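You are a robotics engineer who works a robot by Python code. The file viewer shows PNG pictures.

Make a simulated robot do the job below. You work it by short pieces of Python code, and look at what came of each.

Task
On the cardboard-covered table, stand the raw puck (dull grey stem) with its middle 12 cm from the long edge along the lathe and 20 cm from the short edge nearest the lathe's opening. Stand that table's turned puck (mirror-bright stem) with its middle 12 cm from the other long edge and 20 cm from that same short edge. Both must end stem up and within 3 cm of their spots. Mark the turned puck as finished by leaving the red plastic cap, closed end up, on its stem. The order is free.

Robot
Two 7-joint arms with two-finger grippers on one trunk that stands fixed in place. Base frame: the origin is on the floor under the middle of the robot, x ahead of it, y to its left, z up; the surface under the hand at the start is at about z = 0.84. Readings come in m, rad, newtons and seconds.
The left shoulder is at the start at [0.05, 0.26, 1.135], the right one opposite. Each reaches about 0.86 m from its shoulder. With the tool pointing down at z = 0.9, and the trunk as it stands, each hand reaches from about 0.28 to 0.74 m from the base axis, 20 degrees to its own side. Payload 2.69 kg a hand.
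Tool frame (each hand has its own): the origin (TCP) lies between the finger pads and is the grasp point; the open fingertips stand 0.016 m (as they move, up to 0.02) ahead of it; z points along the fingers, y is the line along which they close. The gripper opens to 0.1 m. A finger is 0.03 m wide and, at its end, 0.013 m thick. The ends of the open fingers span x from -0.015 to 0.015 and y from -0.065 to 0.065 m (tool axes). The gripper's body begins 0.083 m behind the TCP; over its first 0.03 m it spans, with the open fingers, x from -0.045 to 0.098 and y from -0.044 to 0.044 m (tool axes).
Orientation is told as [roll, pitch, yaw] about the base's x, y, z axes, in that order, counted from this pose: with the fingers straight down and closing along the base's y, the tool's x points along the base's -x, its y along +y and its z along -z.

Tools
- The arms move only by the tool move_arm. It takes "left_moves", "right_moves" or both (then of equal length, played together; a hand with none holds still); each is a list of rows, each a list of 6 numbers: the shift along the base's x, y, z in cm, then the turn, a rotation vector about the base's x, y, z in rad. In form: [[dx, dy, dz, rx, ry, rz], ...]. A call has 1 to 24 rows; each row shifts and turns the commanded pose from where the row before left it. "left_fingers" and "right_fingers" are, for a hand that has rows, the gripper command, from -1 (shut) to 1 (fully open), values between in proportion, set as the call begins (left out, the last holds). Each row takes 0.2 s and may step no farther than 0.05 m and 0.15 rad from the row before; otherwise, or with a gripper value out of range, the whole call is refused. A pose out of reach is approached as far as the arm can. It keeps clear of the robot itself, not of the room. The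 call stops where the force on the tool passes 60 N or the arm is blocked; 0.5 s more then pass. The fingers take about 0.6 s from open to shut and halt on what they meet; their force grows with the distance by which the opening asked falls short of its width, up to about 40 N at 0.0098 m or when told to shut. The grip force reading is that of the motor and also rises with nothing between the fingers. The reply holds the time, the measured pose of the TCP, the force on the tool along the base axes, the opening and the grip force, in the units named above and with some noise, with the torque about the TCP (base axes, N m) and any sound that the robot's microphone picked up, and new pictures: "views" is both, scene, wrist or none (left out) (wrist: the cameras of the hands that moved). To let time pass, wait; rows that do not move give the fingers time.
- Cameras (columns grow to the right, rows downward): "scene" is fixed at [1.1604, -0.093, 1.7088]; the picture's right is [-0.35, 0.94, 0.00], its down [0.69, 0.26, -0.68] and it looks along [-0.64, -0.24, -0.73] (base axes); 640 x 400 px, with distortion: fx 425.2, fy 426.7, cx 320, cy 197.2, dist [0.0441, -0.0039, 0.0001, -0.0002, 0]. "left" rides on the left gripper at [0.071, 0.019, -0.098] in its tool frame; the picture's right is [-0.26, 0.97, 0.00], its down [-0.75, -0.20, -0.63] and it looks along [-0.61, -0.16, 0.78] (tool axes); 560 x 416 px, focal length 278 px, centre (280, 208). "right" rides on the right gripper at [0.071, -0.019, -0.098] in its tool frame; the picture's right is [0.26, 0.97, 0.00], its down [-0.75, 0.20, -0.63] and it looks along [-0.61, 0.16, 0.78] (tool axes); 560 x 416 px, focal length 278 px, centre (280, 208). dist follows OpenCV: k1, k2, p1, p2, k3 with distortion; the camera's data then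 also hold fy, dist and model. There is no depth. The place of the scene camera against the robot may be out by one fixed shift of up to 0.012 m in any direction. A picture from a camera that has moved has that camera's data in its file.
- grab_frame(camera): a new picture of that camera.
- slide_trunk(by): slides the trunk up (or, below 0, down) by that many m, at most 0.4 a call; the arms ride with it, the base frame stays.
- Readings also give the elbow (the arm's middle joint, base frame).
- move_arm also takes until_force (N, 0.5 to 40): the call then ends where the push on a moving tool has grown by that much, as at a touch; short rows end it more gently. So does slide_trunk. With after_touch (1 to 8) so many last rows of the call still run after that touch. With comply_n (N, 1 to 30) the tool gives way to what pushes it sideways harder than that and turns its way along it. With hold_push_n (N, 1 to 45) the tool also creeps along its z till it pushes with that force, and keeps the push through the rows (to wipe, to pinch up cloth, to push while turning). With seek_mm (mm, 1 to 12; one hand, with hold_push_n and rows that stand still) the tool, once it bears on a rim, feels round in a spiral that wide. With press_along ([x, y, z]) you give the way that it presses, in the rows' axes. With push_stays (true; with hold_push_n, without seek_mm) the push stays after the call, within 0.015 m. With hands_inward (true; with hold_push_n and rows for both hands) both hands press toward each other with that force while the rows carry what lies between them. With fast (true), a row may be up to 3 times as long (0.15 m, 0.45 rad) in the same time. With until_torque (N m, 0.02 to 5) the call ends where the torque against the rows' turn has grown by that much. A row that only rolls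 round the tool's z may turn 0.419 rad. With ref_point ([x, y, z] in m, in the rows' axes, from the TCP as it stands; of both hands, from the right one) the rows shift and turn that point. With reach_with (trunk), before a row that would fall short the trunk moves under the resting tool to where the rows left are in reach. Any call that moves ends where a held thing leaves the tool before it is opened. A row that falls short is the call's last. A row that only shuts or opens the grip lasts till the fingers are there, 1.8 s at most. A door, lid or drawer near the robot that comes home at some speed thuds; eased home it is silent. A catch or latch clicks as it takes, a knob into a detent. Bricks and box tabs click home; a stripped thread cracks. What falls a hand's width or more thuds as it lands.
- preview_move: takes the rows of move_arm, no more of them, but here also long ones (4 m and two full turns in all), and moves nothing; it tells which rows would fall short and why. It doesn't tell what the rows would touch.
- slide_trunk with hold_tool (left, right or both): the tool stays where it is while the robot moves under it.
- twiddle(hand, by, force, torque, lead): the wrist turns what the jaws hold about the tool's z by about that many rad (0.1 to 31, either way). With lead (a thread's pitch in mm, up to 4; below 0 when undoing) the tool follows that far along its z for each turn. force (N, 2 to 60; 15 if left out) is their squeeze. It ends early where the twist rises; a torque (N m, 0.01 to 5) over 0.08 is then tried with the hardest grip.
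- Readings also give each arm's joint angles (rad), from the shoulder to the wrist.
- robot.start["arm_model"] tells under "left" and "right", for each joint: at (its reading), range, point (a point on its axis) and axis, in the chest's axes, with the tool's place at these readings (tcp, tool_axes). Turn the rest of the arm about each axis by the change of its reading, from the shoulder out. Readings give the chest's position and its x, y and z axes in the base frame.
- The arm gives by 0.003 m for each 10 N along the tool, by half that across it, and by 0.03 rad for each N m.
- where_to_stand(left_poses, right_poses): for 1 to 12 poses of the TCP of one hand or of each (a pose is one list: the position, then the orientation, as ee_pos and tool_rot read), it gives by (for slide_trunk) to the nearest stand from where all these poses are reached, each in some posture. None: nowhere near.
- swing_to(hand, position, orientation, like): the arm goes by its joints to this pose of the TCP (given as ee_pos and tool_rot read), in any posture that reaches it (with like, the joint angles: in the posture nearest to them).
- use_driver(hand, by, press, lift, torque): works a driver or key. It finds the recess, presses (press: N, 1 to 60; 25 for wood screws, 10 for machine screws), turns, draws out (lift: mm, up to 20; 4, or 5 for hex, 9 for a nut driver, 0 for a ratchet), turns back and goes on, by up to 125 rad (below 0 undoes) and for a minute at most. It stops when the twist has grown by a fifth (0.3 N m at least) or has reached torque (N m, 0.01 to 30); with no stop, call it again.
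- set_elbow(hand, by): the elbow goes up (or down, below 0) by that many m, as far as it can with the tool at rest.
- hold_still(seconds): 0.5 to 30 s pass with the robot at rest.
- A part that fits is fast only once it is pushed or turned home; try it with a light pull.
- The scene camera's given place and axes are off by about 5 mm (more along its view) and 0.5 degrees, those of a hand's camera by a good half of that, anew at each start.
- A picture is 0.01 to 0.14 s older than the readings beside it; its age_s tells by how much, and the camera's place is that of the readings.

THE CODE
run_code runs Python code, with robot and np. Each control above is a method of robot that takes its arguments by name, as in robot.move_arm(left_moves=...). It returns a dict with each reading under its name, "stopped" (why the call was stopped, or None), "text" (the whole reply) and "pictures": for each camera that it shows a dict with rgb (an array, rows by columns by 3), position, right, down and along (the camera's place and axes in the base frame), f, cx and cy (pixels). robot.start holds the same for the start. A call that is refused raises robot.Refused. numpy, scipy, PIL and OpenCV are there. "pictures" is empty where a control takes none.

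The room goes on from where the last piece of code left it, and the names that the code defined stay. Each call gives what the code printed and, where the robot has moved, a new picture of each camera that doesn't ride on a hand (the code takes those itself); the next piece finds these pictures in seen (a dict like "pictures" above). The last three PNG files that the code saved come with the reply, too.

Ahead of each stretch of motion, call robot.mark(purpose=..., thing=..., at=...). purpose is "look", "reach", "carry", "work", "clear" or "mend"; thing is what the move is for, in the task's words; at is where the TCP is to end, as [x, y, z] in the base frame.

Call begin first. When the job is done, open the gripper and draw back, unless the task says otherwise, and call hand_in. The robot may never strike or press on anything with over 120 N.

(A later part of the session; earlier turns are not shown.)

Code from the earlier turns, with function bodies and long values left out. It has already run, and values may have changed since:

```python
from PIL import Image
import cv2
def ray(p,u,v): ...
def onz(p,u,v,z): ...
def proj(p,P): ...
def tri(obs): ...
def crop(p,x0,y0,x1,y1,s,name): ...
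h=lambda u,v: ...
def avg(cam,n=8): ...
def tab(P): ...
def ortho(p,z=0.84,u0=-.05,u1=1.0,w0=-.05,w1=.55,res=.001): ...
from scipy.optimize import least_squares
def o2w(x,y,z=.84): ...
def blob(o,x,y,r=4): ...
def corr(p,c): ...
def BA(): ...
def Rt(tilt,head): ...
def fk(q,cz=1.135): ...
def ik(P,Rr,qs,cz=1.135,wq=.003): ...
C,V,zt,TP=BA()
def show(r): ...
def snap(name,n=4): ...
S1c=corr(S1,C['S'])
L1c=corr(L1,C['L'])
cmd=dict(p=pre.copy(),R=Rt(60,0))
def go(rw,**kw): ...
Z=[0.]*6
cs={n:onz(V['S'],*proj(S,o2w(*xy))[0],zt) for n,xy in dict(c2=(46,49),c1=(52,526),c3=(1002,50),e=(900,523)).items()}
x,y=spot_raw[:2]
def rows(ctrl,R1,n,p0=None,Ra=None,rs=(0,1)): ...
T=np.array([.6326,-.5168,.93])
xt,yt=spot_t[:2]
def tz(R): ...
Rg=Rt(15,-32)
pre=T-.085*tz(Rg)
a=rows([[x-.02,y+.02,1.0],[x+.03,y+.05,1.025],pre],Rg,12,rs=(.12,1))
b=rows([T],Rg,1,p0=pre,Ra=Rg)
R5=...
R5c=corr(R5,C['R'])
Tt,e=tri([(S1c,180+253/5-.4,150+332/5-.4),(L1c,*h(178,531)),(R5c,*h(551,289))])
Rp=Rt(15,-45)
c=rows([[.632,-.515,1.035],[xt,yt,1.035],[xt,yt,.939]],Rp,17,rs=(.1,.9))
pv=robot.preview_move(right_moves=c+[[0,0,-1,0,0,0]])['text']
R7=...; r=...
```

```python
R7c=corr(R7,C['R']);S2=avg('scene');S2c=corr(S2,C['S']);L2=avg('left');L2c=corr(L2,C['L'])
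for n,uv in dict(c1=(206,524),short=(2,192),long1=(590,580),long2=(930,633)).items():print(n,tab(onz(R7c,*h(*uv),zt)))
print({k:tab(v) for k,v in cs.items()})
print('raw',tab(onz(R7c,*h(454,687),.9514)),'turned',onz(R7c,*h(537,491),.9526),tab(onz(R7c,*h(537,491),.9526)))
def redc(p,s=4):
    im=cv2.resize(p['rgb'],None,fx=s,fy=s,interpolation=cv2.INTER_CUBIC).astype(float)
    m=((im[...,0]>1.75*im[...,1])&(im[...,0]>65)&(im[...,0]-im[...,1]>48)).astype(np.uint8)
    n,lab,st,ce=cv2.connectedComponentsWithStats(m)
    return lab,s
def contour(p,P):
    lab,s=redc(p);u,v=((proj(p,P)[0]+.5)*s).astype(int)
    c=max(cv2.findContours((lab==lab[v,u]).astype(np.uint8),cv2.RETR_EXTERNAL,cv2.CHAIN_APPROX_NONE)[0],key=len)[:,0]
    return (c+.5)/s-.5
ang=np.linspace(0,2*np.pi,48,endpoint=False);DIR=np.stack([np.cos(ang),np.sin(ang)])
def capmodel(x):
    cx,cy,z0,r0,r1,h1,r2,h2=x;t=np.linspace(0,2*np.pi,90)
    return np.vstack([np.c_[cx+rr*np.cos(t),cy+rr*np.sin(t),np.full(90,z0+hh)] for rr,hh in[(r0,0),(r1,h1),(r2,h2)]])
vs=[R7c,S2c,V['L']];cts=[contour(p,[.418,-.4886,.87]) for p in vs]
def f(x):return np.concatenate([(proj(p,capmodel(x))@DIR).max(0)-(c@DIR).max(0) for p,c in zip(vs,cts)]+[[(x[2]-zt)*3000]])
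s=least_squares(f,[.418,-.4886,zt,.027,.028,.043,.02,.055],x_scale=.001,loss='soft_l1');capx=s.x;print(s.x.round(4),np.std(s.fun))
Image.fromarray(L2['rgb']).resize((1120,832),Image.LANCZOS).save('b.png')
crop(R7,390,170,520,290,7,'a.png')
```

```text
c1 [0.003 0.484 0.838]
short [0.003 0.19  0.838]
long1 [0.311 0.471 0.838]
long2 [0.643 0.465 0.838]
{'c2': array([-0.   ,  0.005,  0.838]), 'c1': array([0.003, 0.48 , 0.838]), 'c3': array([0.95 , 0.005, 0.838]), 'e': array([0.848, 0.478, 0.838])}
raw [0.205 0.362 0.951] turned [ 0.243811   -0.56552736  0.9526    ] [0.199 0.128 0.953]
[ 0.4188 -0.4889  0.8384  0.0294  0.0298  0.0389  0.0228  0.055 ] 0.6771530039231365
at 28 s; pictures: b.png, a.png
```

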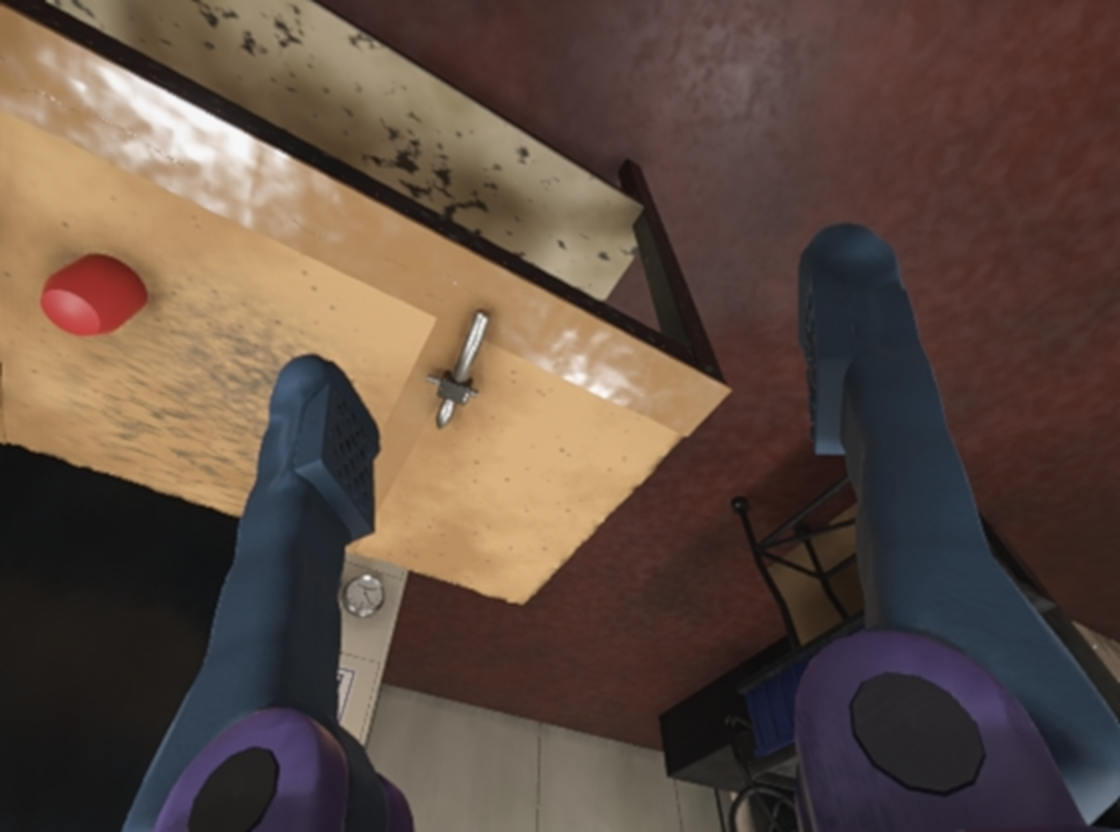

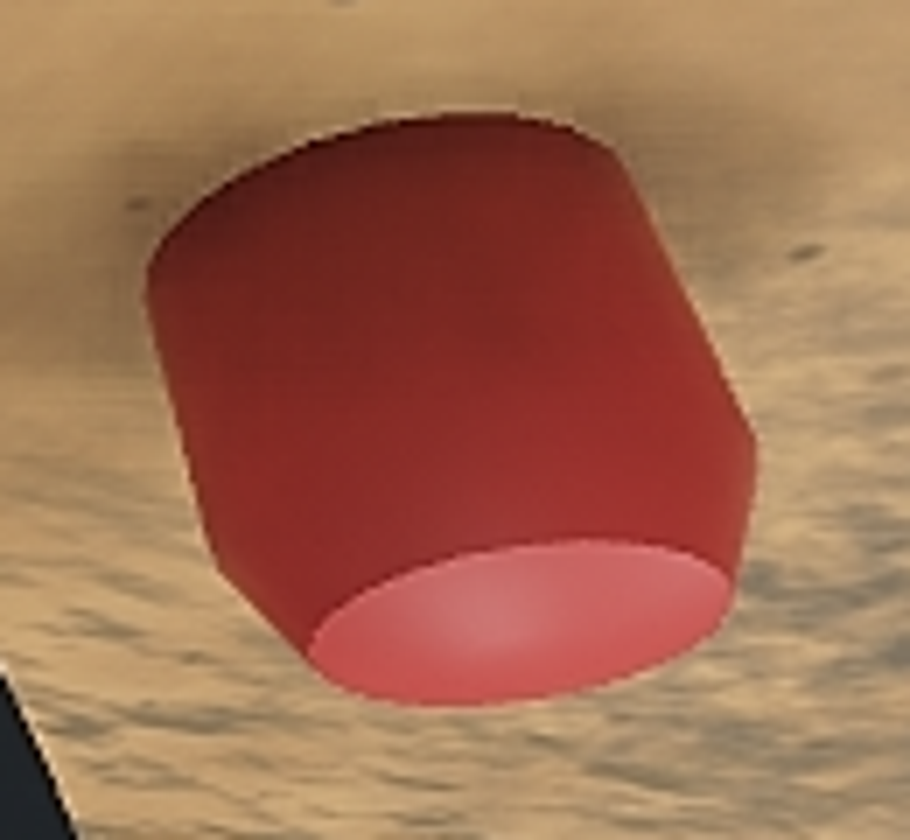

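```python
cmd['p']=np.array([xt+.001,yt,.929])
Rc=Rt(0,-45);K=np.array([capx[0],capx[1],.868])
a=rows([[xt,yt,.985],[xt+.01,yt,1.012],[K[0],K[1],1.0],[K[0],K[1],.935]],Rc,11,rs=(.15,.9))
P=cmd['p']+np.cumsum(np.array(a)[:,:3],0)/100
print([(round(np.linalg.norm(p[:2]-[xt,yt]),3),round(p[2],3)) for p in P])
rest=rows([K],Rc,1,p0=P[-1],Ra=Rc)+rows([K+[0,0,.14],[xt,yt,1.02],[xt,yt,.93]],Rc,9,p0=K,Ra=Rc)
pv=robot.preview_move(right_moves=a+rest)['text'];print(pv)
if pv.startswith('every'):
    robot.mark(purpose='clear',thing='turned puck',at=[xt,yt,.93])
    r=go([Z],right_fingers=.75)
    if r['right_gripper_width']>.07:
        R8=snap('R8')
        robot.mark(purpose='reach',thing='red plastic cap',at=K.tolist())
        r=go(a)
        R9=snap('R9')
```

```text
[(np.float64(0.001), np.float64(0.937)), (np.float64(0.001), np.float64(0.96)), (np.float64(0.003), np.float64(0.992)), (np.float64(0.03), np.float64(1.007)), (np.float64(0.064), np.float64(1.008)), (np.float64(0.098), np.float64(1.006)), (np.float64(0.132), np.float64(1.001)), (np.float64(0.164), np.float64(0.988)), (np.float64(0.185), np.float64(0.965)), (np.float64(0.191), np.float64(0.943)), (np.float64(0.191), np.float64(0.935))]
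every row is in reach
stopped None {'time_s': 28.9, 'right_ee_pos': [0.243, -0.5633, 0.9298], 'right_tool_rot': [-0.003, -0.266, -0.787], 'right_ft_force': [0.0, 0.5, 0.1], 'right_torque': [0.01, 0.03, 0.03], 'right_gripper_width': 0.0872, 'right_gripper_force': 0.0, 'right_joint angles': [1.693, 2.155, -1.672, 2.281, -1.833, 1.456, -2.22], 'right_elbow': [-0.1135, -0.5492, 1.1134], 'chest position': [-0.001, 0.0005, 1.1366]}
>> right joints allow a turn about the tool's z of: [5.411, -0.698]
stopped None {'time_s': 31.6, 'right_ee_pos': [0.4186, -0.4886, 0.9376], 'right_tool_rot': [-0.003, 0.001, -0.788], 'right_ft_force': [0.1, 0.3, 0.7], 'right_torque': [-0.01, -0.04, 0.01], 'right_gripper_width': 0.0872, 'right_gripper_force': 0.0, 'right_joint angles': [1.541, 1.436, -1.52, 1.801, -1.571, 1.595, -1.988], 'right_elbow': [0.1128, -0.5846, 1.1364], 'chest position': [-0.001, 0.0004, 1.1368]}
>> right joints allow a turn about the tool's z of: [4.887, -0.873]
at 32 s; pictures: scene, R8.png, R9.png
```

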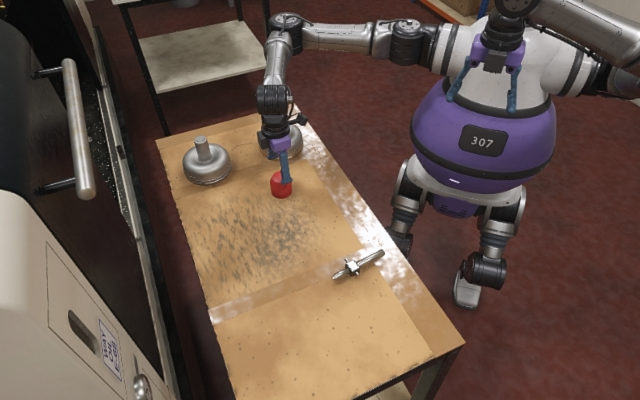

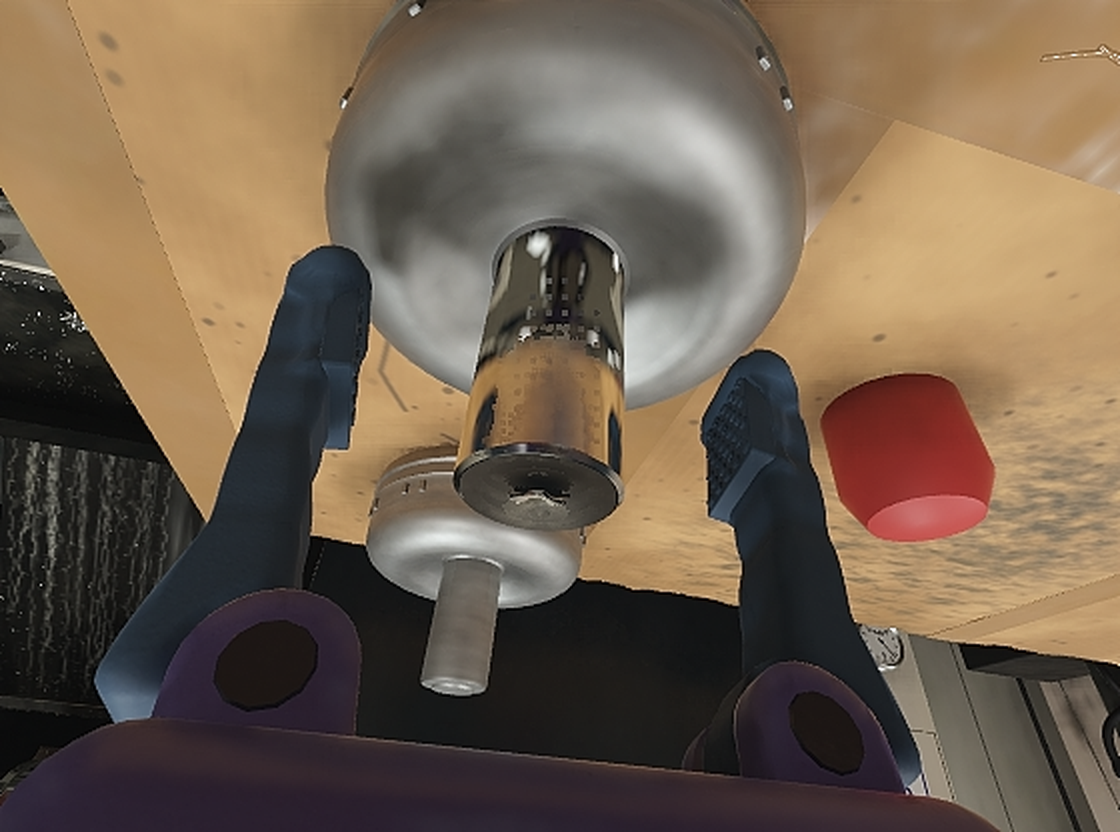

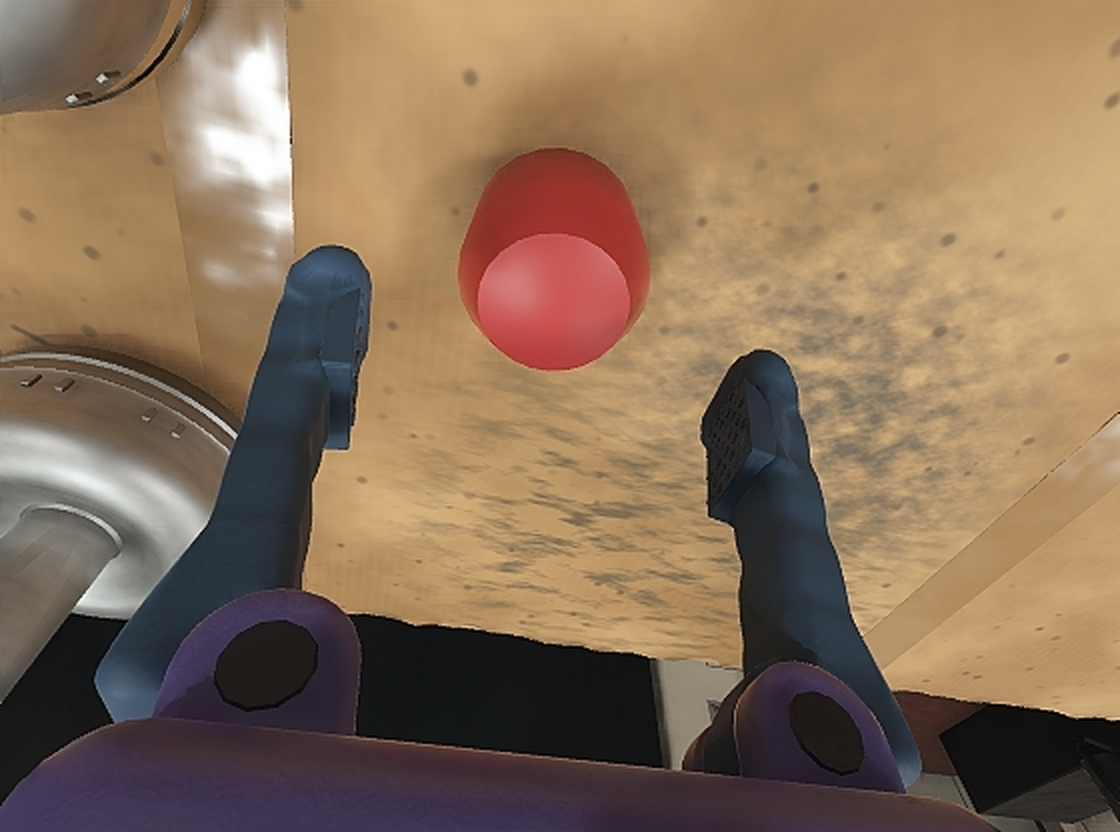

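```python
R9c=corr(R9,C['R']);R8c=corr(R8,C['R'])
kk,e=tri([(R9c,*h(553,301)),(R8c,*h(927,517))]);print(kk,e,onz(R9c,*h(553,303),.8934))
print('stem',onz(R8c,*h(538,492),.9526))
if np.linalg.norm(kk[:2]-K[:2])<.004:
    r=go(rows([[K[0],K[1],.867]],Rc,5))
    if r['stopped'] is None:
        r=go([Z],right_fingers=.08)
    R10=snap('R10')
```

```text
[ 0.418  -0.488   0.8933] [0.0005, 0.0005] [ 0.41872751 -0.48877572  0.8934    ]
stem [ 0.24395818 -0.56509535  0.9526    ]
stopped None {'time_s': 33.0, 'right_ee_pos': [0.4185, -0.4871, 0.8666], 'right_tool_rot': [-0.003, 0.001, -0.788], 'right_ft_force': [0.3, -0.4, 0.0], 'right_torque': [0.03, -0.03, -0.01], 'right_gripper_width': 0.0872, 'right_gripper_force': 0.0, 'right_joint angles': [1.408, 1.421, -1.583, 1.787, -1.634, 1.412, -1.981], 'right_elbow': [0.119, -0.5834, 1.1256], 'chest position': [0.0003, -0.0004, 1.1352]}
>> right joints allow a turn about the tool's z of: [4.887, -0.873]
stopped None {'time_s': 33.7, 'right_ee_pos': [0.4185, -0.4871, 0.8665], 'right_tool_rot': [-0.003, 0.001, -0.788], 'right_ft_force': [0.7, 0.5, 0.3], 'right_torque': [0.02, -0.02, 0.01], 'right_gripper_width': 0.06, 'right_gripper_force': 19.1, 'right_joint angles': [1.408, 1.421, -1.583, 1.787, -1.634, 1.41, -1.981], 'right_elbow': [0.119, -0.5834, 1.1256], 'chest position': [0.0003, -0.0004, 1.1352]}
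>> right joints allow a turn about the tool's z of: [4.887, -0.873]
at 34 s; pictures: scene, R10.png
```

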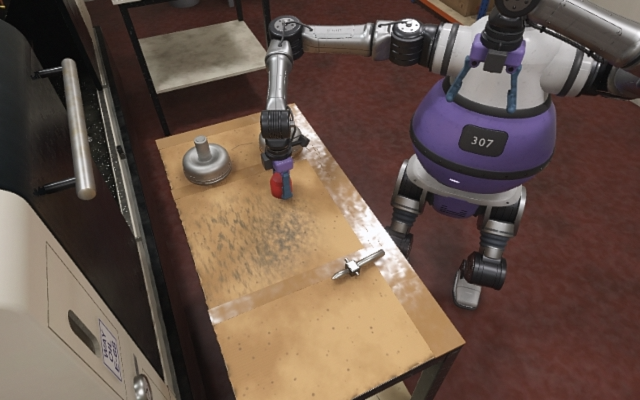

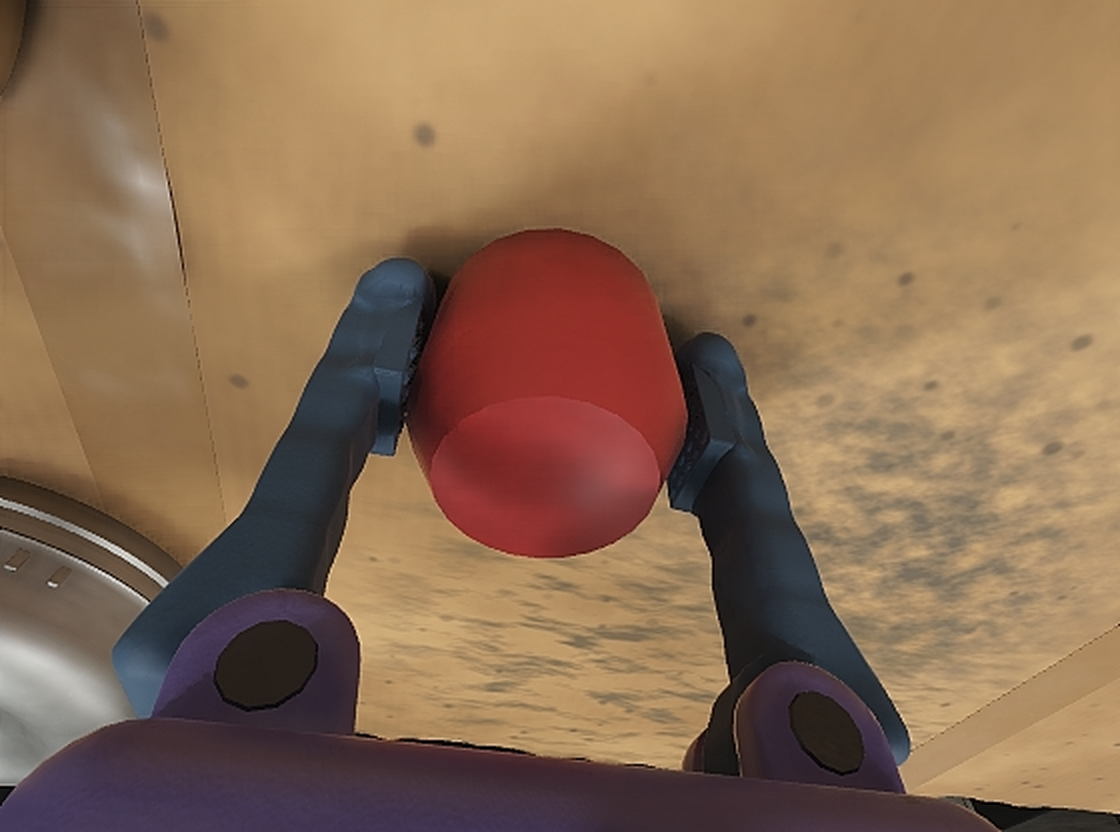

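```python
E=np.array([.243,-.564])
robot.mark(purpose='carry',thing='red plastic cap',at=[E[0],E[1],.93])
c=rows([[K[0]-.005,K[1],1.01],[E[0]+.02,E[1]+.008,1.025],[E[0],E[1],1.0]],Rc,11)
P=cmd['p']+np.cumsum(np.array(c)[:,:3],0)/100
print([(round(float(np.linalg.norm(p[:2]-E)),3),round(float(p[2]),3)) for p in P])
r=go(c)
R11=snap('R11');S3=avg('scene');crop(S3,230,60,340,180,7,'a.png')
```

```text
[(0.191, 0.875), (0.189, 0.898), (0.184, 0.93), (0.174, 0.963), (0.155, 0.992), (0.127, 1.012), (0.093, 1.018), (0.059, 1.019), (0.027, 1.015), (0.006, 1.006), (0.0, 1.0)]
stopped None {'time_s': 36.3, 'right_ee_pos': [0.2422, -0.5669, 1.0004], 'right_tool_rot': [-0.003, 0.001, -0.788], 'right_ft_force': [-0.6, 0.6, -0.6], 'right_torque': [-0.01, 0.03, 0.04], 'right_gripper_width': 0.06, 'right_gripper_force': 19.4, 'right_joint angles': [1.574, 2.005, -1.349, 2.066, -1.466, 1.772, -2.283], 'right_elbow': [-0.068, -0.568, 1.1402], 'chest position': [0.0003, 0.0005, 1.1366]}
>> right joints allow a turn about the tool's z of: [5.236, -0.698]
at 36 s; pictures: scene, R11.png, a.png
```

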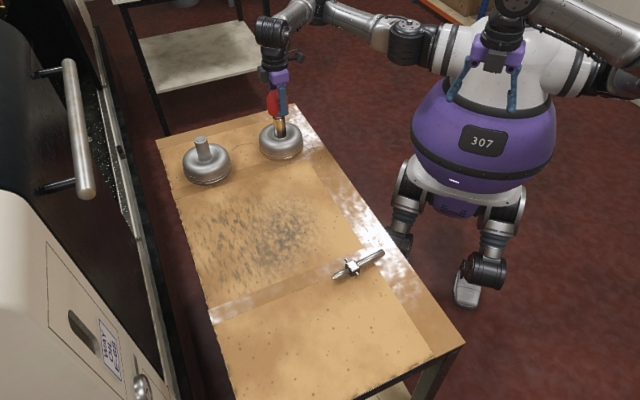

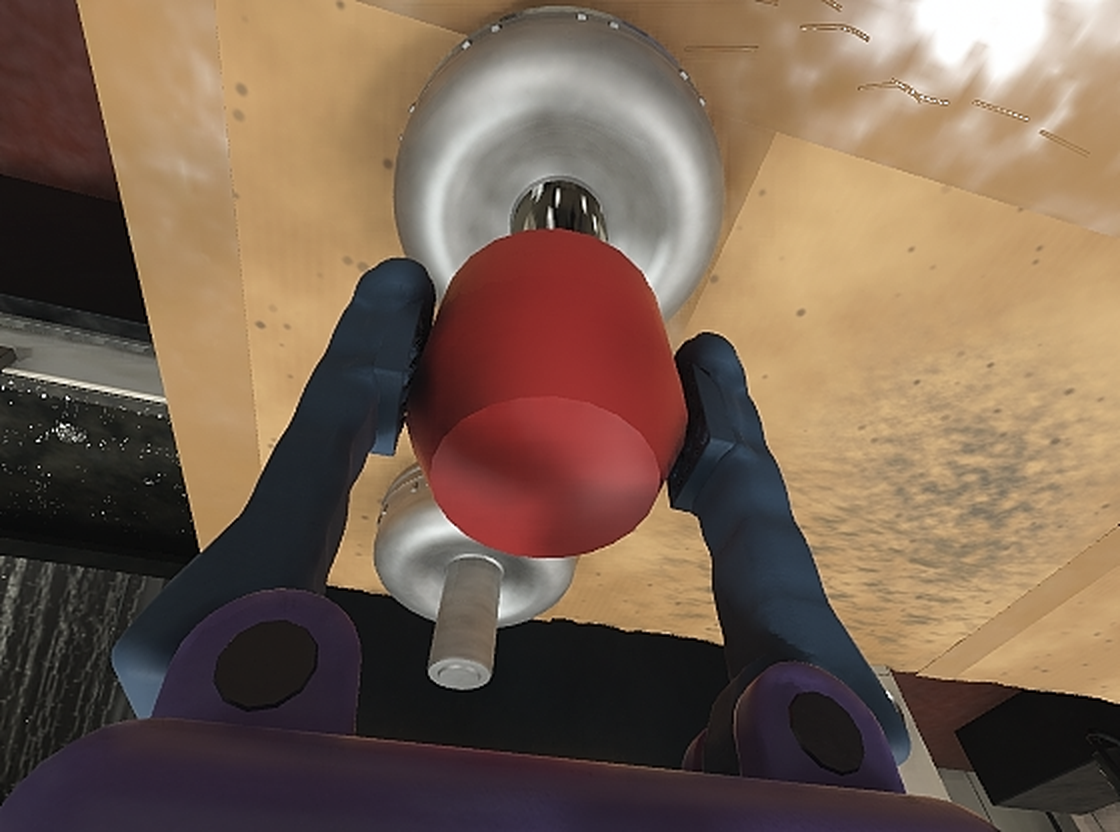

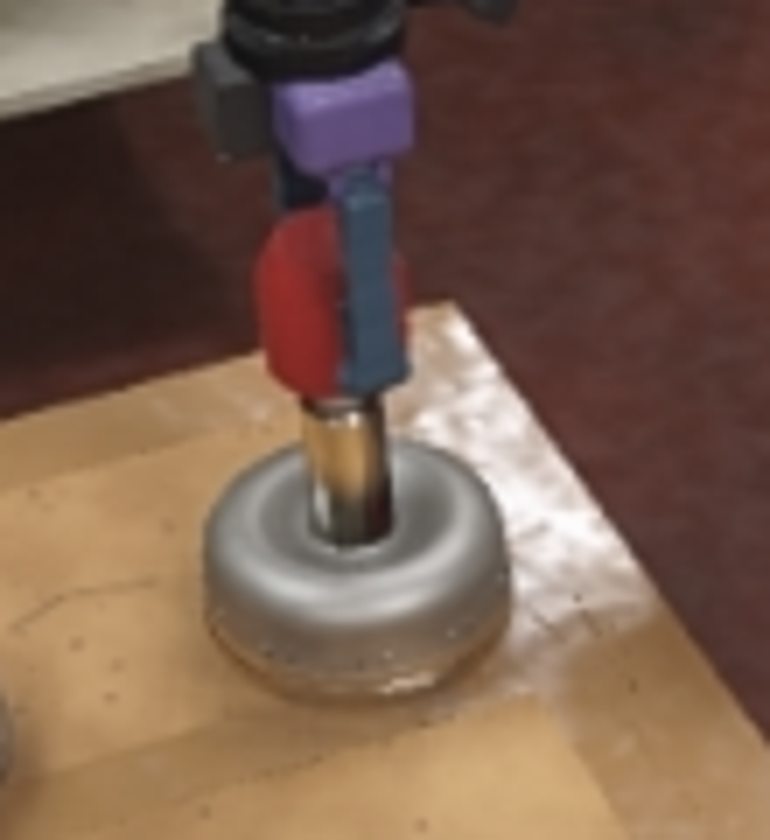

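```python
R11c=corr(R11,C['R'])
def circ(p,pts,z):
    Q=np.array([onz(p,*h(*q),z)[:2] for q in pts]);s=np.linalg.lstsq(np.c_[2*Q,np.ones(len(Q))],(Q**2).sum(1),rcond=None)[0];return s[:2],np.sqrt(s[2]+s[:2]@s[:2])
cc,rr=circ(R11c,[(431,472),(545,397),(659,480),(545,557)],r['right_ee_pos'][2]+.0268);print(cc,rr)
sc,sr=circ(R8c,[(453,482),(540,445),(624,495),(545,529)],.951);print(sc,sr)
d=(sc-cc)*100;print(d)
if np.linalg.norm(d)<.6:
    d*=.7
    r=go([[d[0]/2,d[1]/2,-.5,0,0,0]]*2+[[0,0,-.5,0,0,0]]*10+[[0,0,-.2,0,0,0]]*9,until_force=4)
    R12=snap('R12');S4=avg('scene');crop(S4,230,60,340,180,7,'a.png')
```

```text
[ 0.24395517 -0.56693874] 0.02204840733413125
[ 0.24638787 -0.56673418] 0.01830089952462347
[0.24327013 0.02045604]
stopped stopped in row 21 (right hand): the force on the tool changed by as much as was asked; the commanded pose now lies on the row's line, as far along as the tool got {'time_s': 41.2, 'right_ee_pos': [0.2433, -0.5639, 0.9265], 'right_tool_rot': [-0.003, 0.001, -0.788], 'right_ft_force': [0.3, 1.0, 0.4], 'right_torque': [0.01, -0.02, 0.01], 'right_gripper_width': 0.06, 'right_gripper_force': 19.2, 'right_joint angles': [1.513, 2.023, -1.545, 2.093, -1.564, 1.538, -2.283], 'right_elbow': [-0.0761, -0.5673, 1.1411], 'chest position': [0.0007, -0.0004, 1.1366]}
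>> right joints allow a turn about the tool's z of: [5.236, -0.698]
>> stopped in row 21 (right hand): the force on the tool changed by as much as was asked; the commanded pose now lies on the row's line, as far along as the tool got
at 41 s; pictures: scene, R12.png, a.png
```

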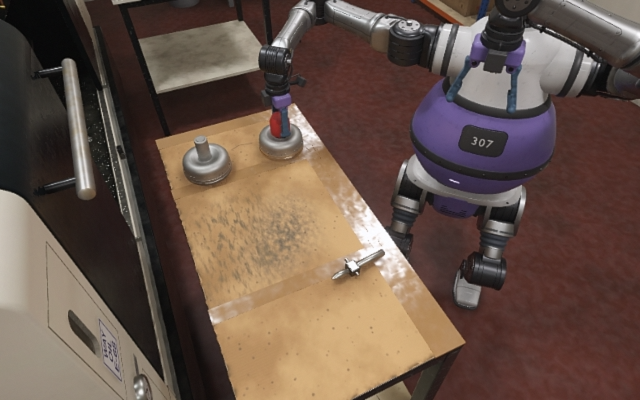

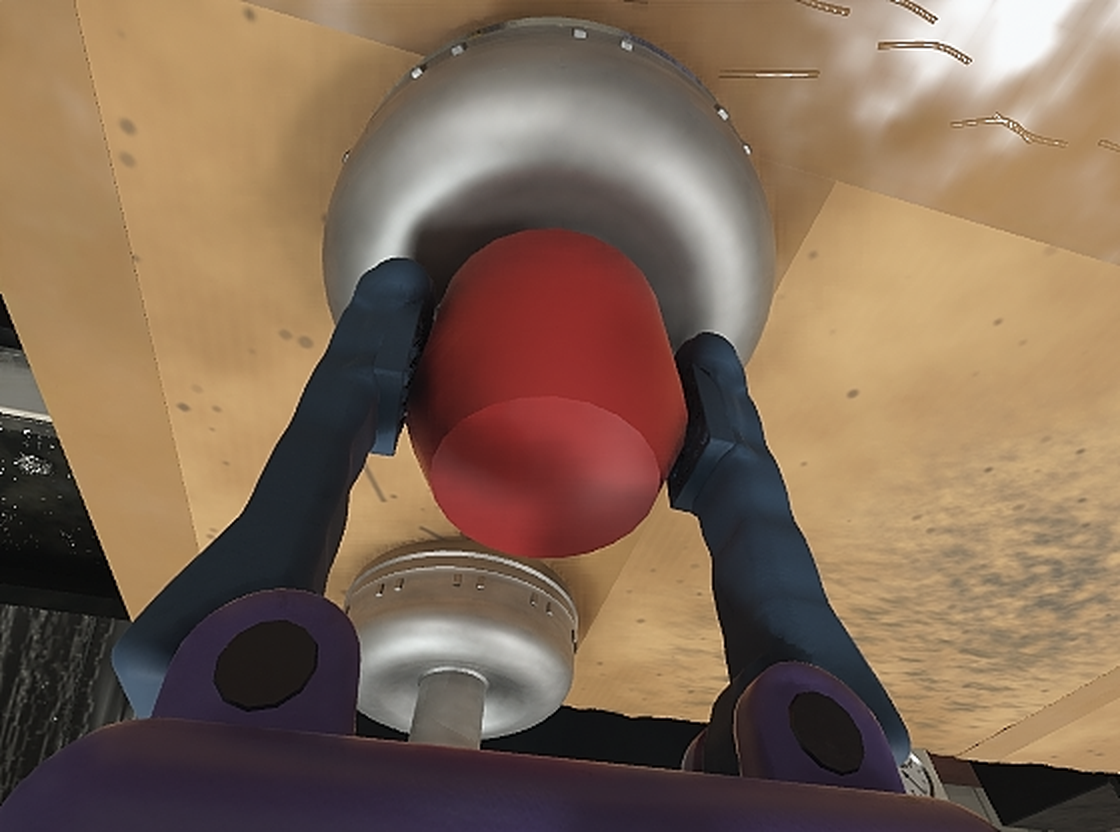

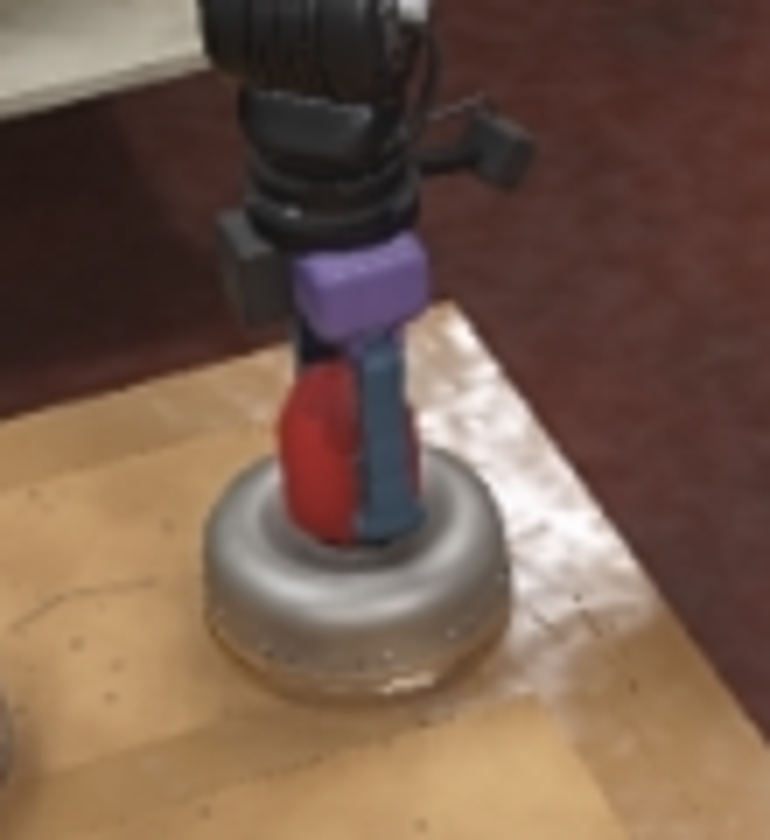

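```python
cmd['p']=np.array(r['right_ee_pos'])
end=cmd['p']+[0,0,.135]
robot.mark(purpose='clear',thing='red plastic cap',at=end.tolist())
r=go([Z],right_fingers=1)
if r['right_gripper_width']>.085:
    r=go(rows([end],Rc,6))
R13=snap('R13');S5=avg('scene');crop(S5,140,80,340,210,5,'a.png')
```

```text
stopped None {'time_s': 41.9, 'right_ee_pos': [0.2433, -0.564, 0.9265], 'right_tool_rot': [-0.003, 0.001, -0.788], 'right_ft_force': [-0.6, 0.7, 1.1], 'right_torque': [-0.03, 0.01, -0.01], 'right_gripper_width': 0.0995, 'right_gripper_force': 0.1, 'right_joint angles': [1.513, 2.023, -1.545, 2.093, -1.564, 1.538, -2.283], 'right_elbow': [-0.0761, -0.5673, 1.1411], 'chest position': [0.0007, -0.0005, 1.1366]}
>> right joints allow a turn about the tool's z of: [5.236, -0.698]
stopped None {'time_s': 43.5, 'right_ee_pos': [0.244, -0.5649, 1.0626], 'right_tool_rot': [-0.005, 0.0, -0.787], 'right_ft_force': [0.0, 0.4, -0.7], 'right_torque': [-0.03, -0.01, -0.01], 'right_gripper_width': 0.0995, 'right_gripper_force': 0.1, 'right_joint angles': [1.354, 1.984, -1.002, 2.004, -1.332, 1.868, -2.272], 'right_elbow': [-0.0621, -0.568, 1.169], 'chest position': [-0.0006, -0.0007, 1.1349]}
>> right joints allow a turn about the tool's z of: [5.585, -0.698]
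at 43 s; pictures: scene, R13.png, a.png
```

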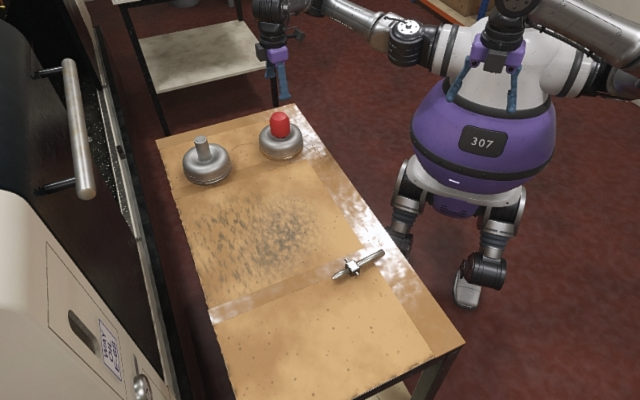

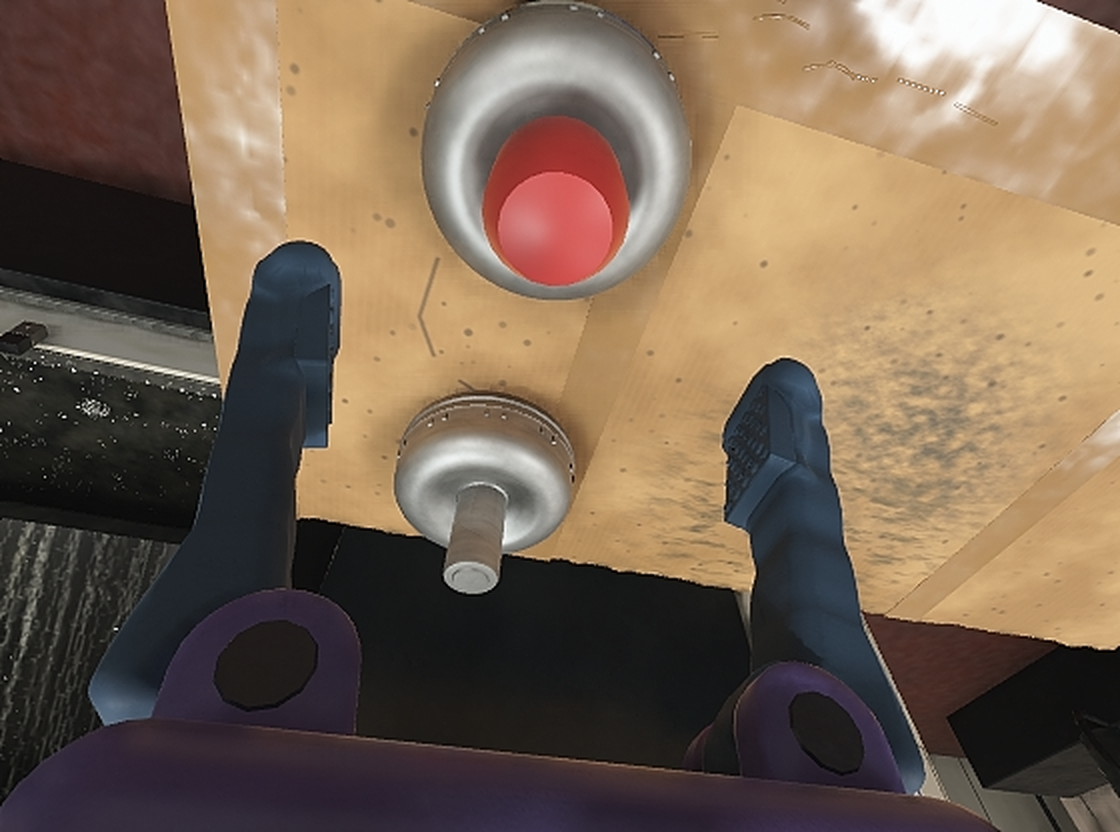

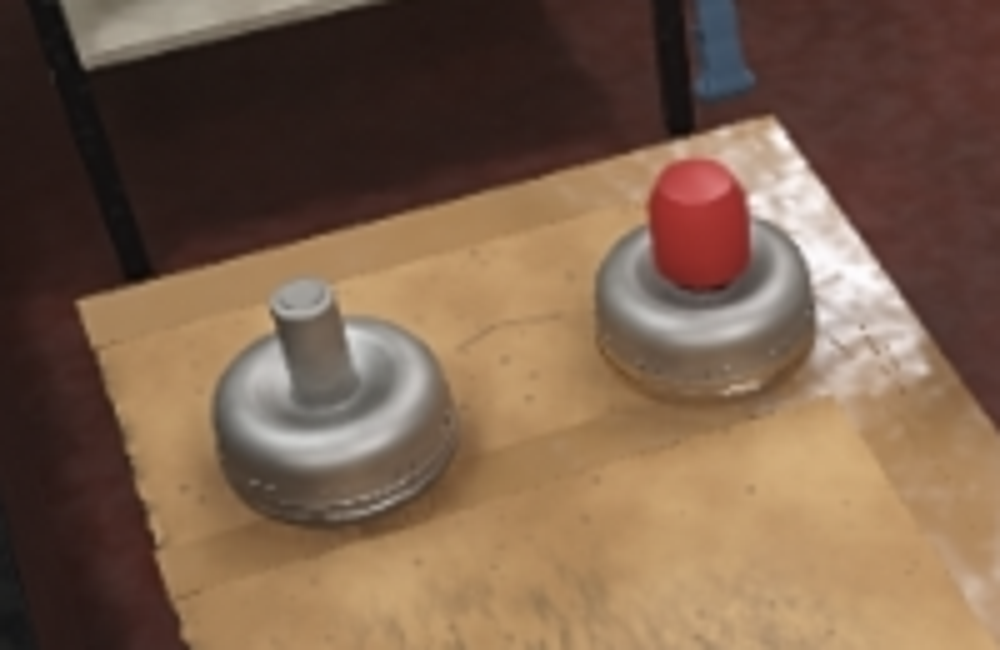

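```python
R13c=corr(R13,C['R']);S5c=corr(S5,C['S'])
k=lambda u,v:(140+u/5-.4,80+v/5-.4)
raw,e1=tri([(R13c,*h(471,578)),(S5c,*k(302,299))]);cap,e2=tri([(R13c,*h(555,230)),(S5c,*k(696,181))])
us=np.mean([tab(onz(R13c,*h(*q),zt))[0] for q in[(167,5),(219,380)]]);wl=np.mean([tab(onz(R13c,*h(*q),zt))[1] for q in[(340,524),(600,567)]]);wr=tab(onz(R13c,*h(1080,17),zt))[1]
print(us,wl,wr,raw,cap,e1,e2)
print('raw: lathe edge',wl-tab(raw)[1],'short',tab(raw)[0]-us);print('turned: other edge',tab(cap)[1]-wr,'short',tab(cap)[0]-us)
```

```text
0.0045000000000000005 0.478 0.004 [ 0.4159 -0.7275  0.9515] [ 0.245  -0.5654  0.9544] [0.0006, 0.0006] [0.0015, 0.0015]
raw: lathe edge 0.11399999999999999 short 0.20149999999999998
turned: other edge 0.124 short 0.1955
at 43 s; pictures: none, as the robot has not moved
```

Request:
hand_in()

```text
Handed in.
```

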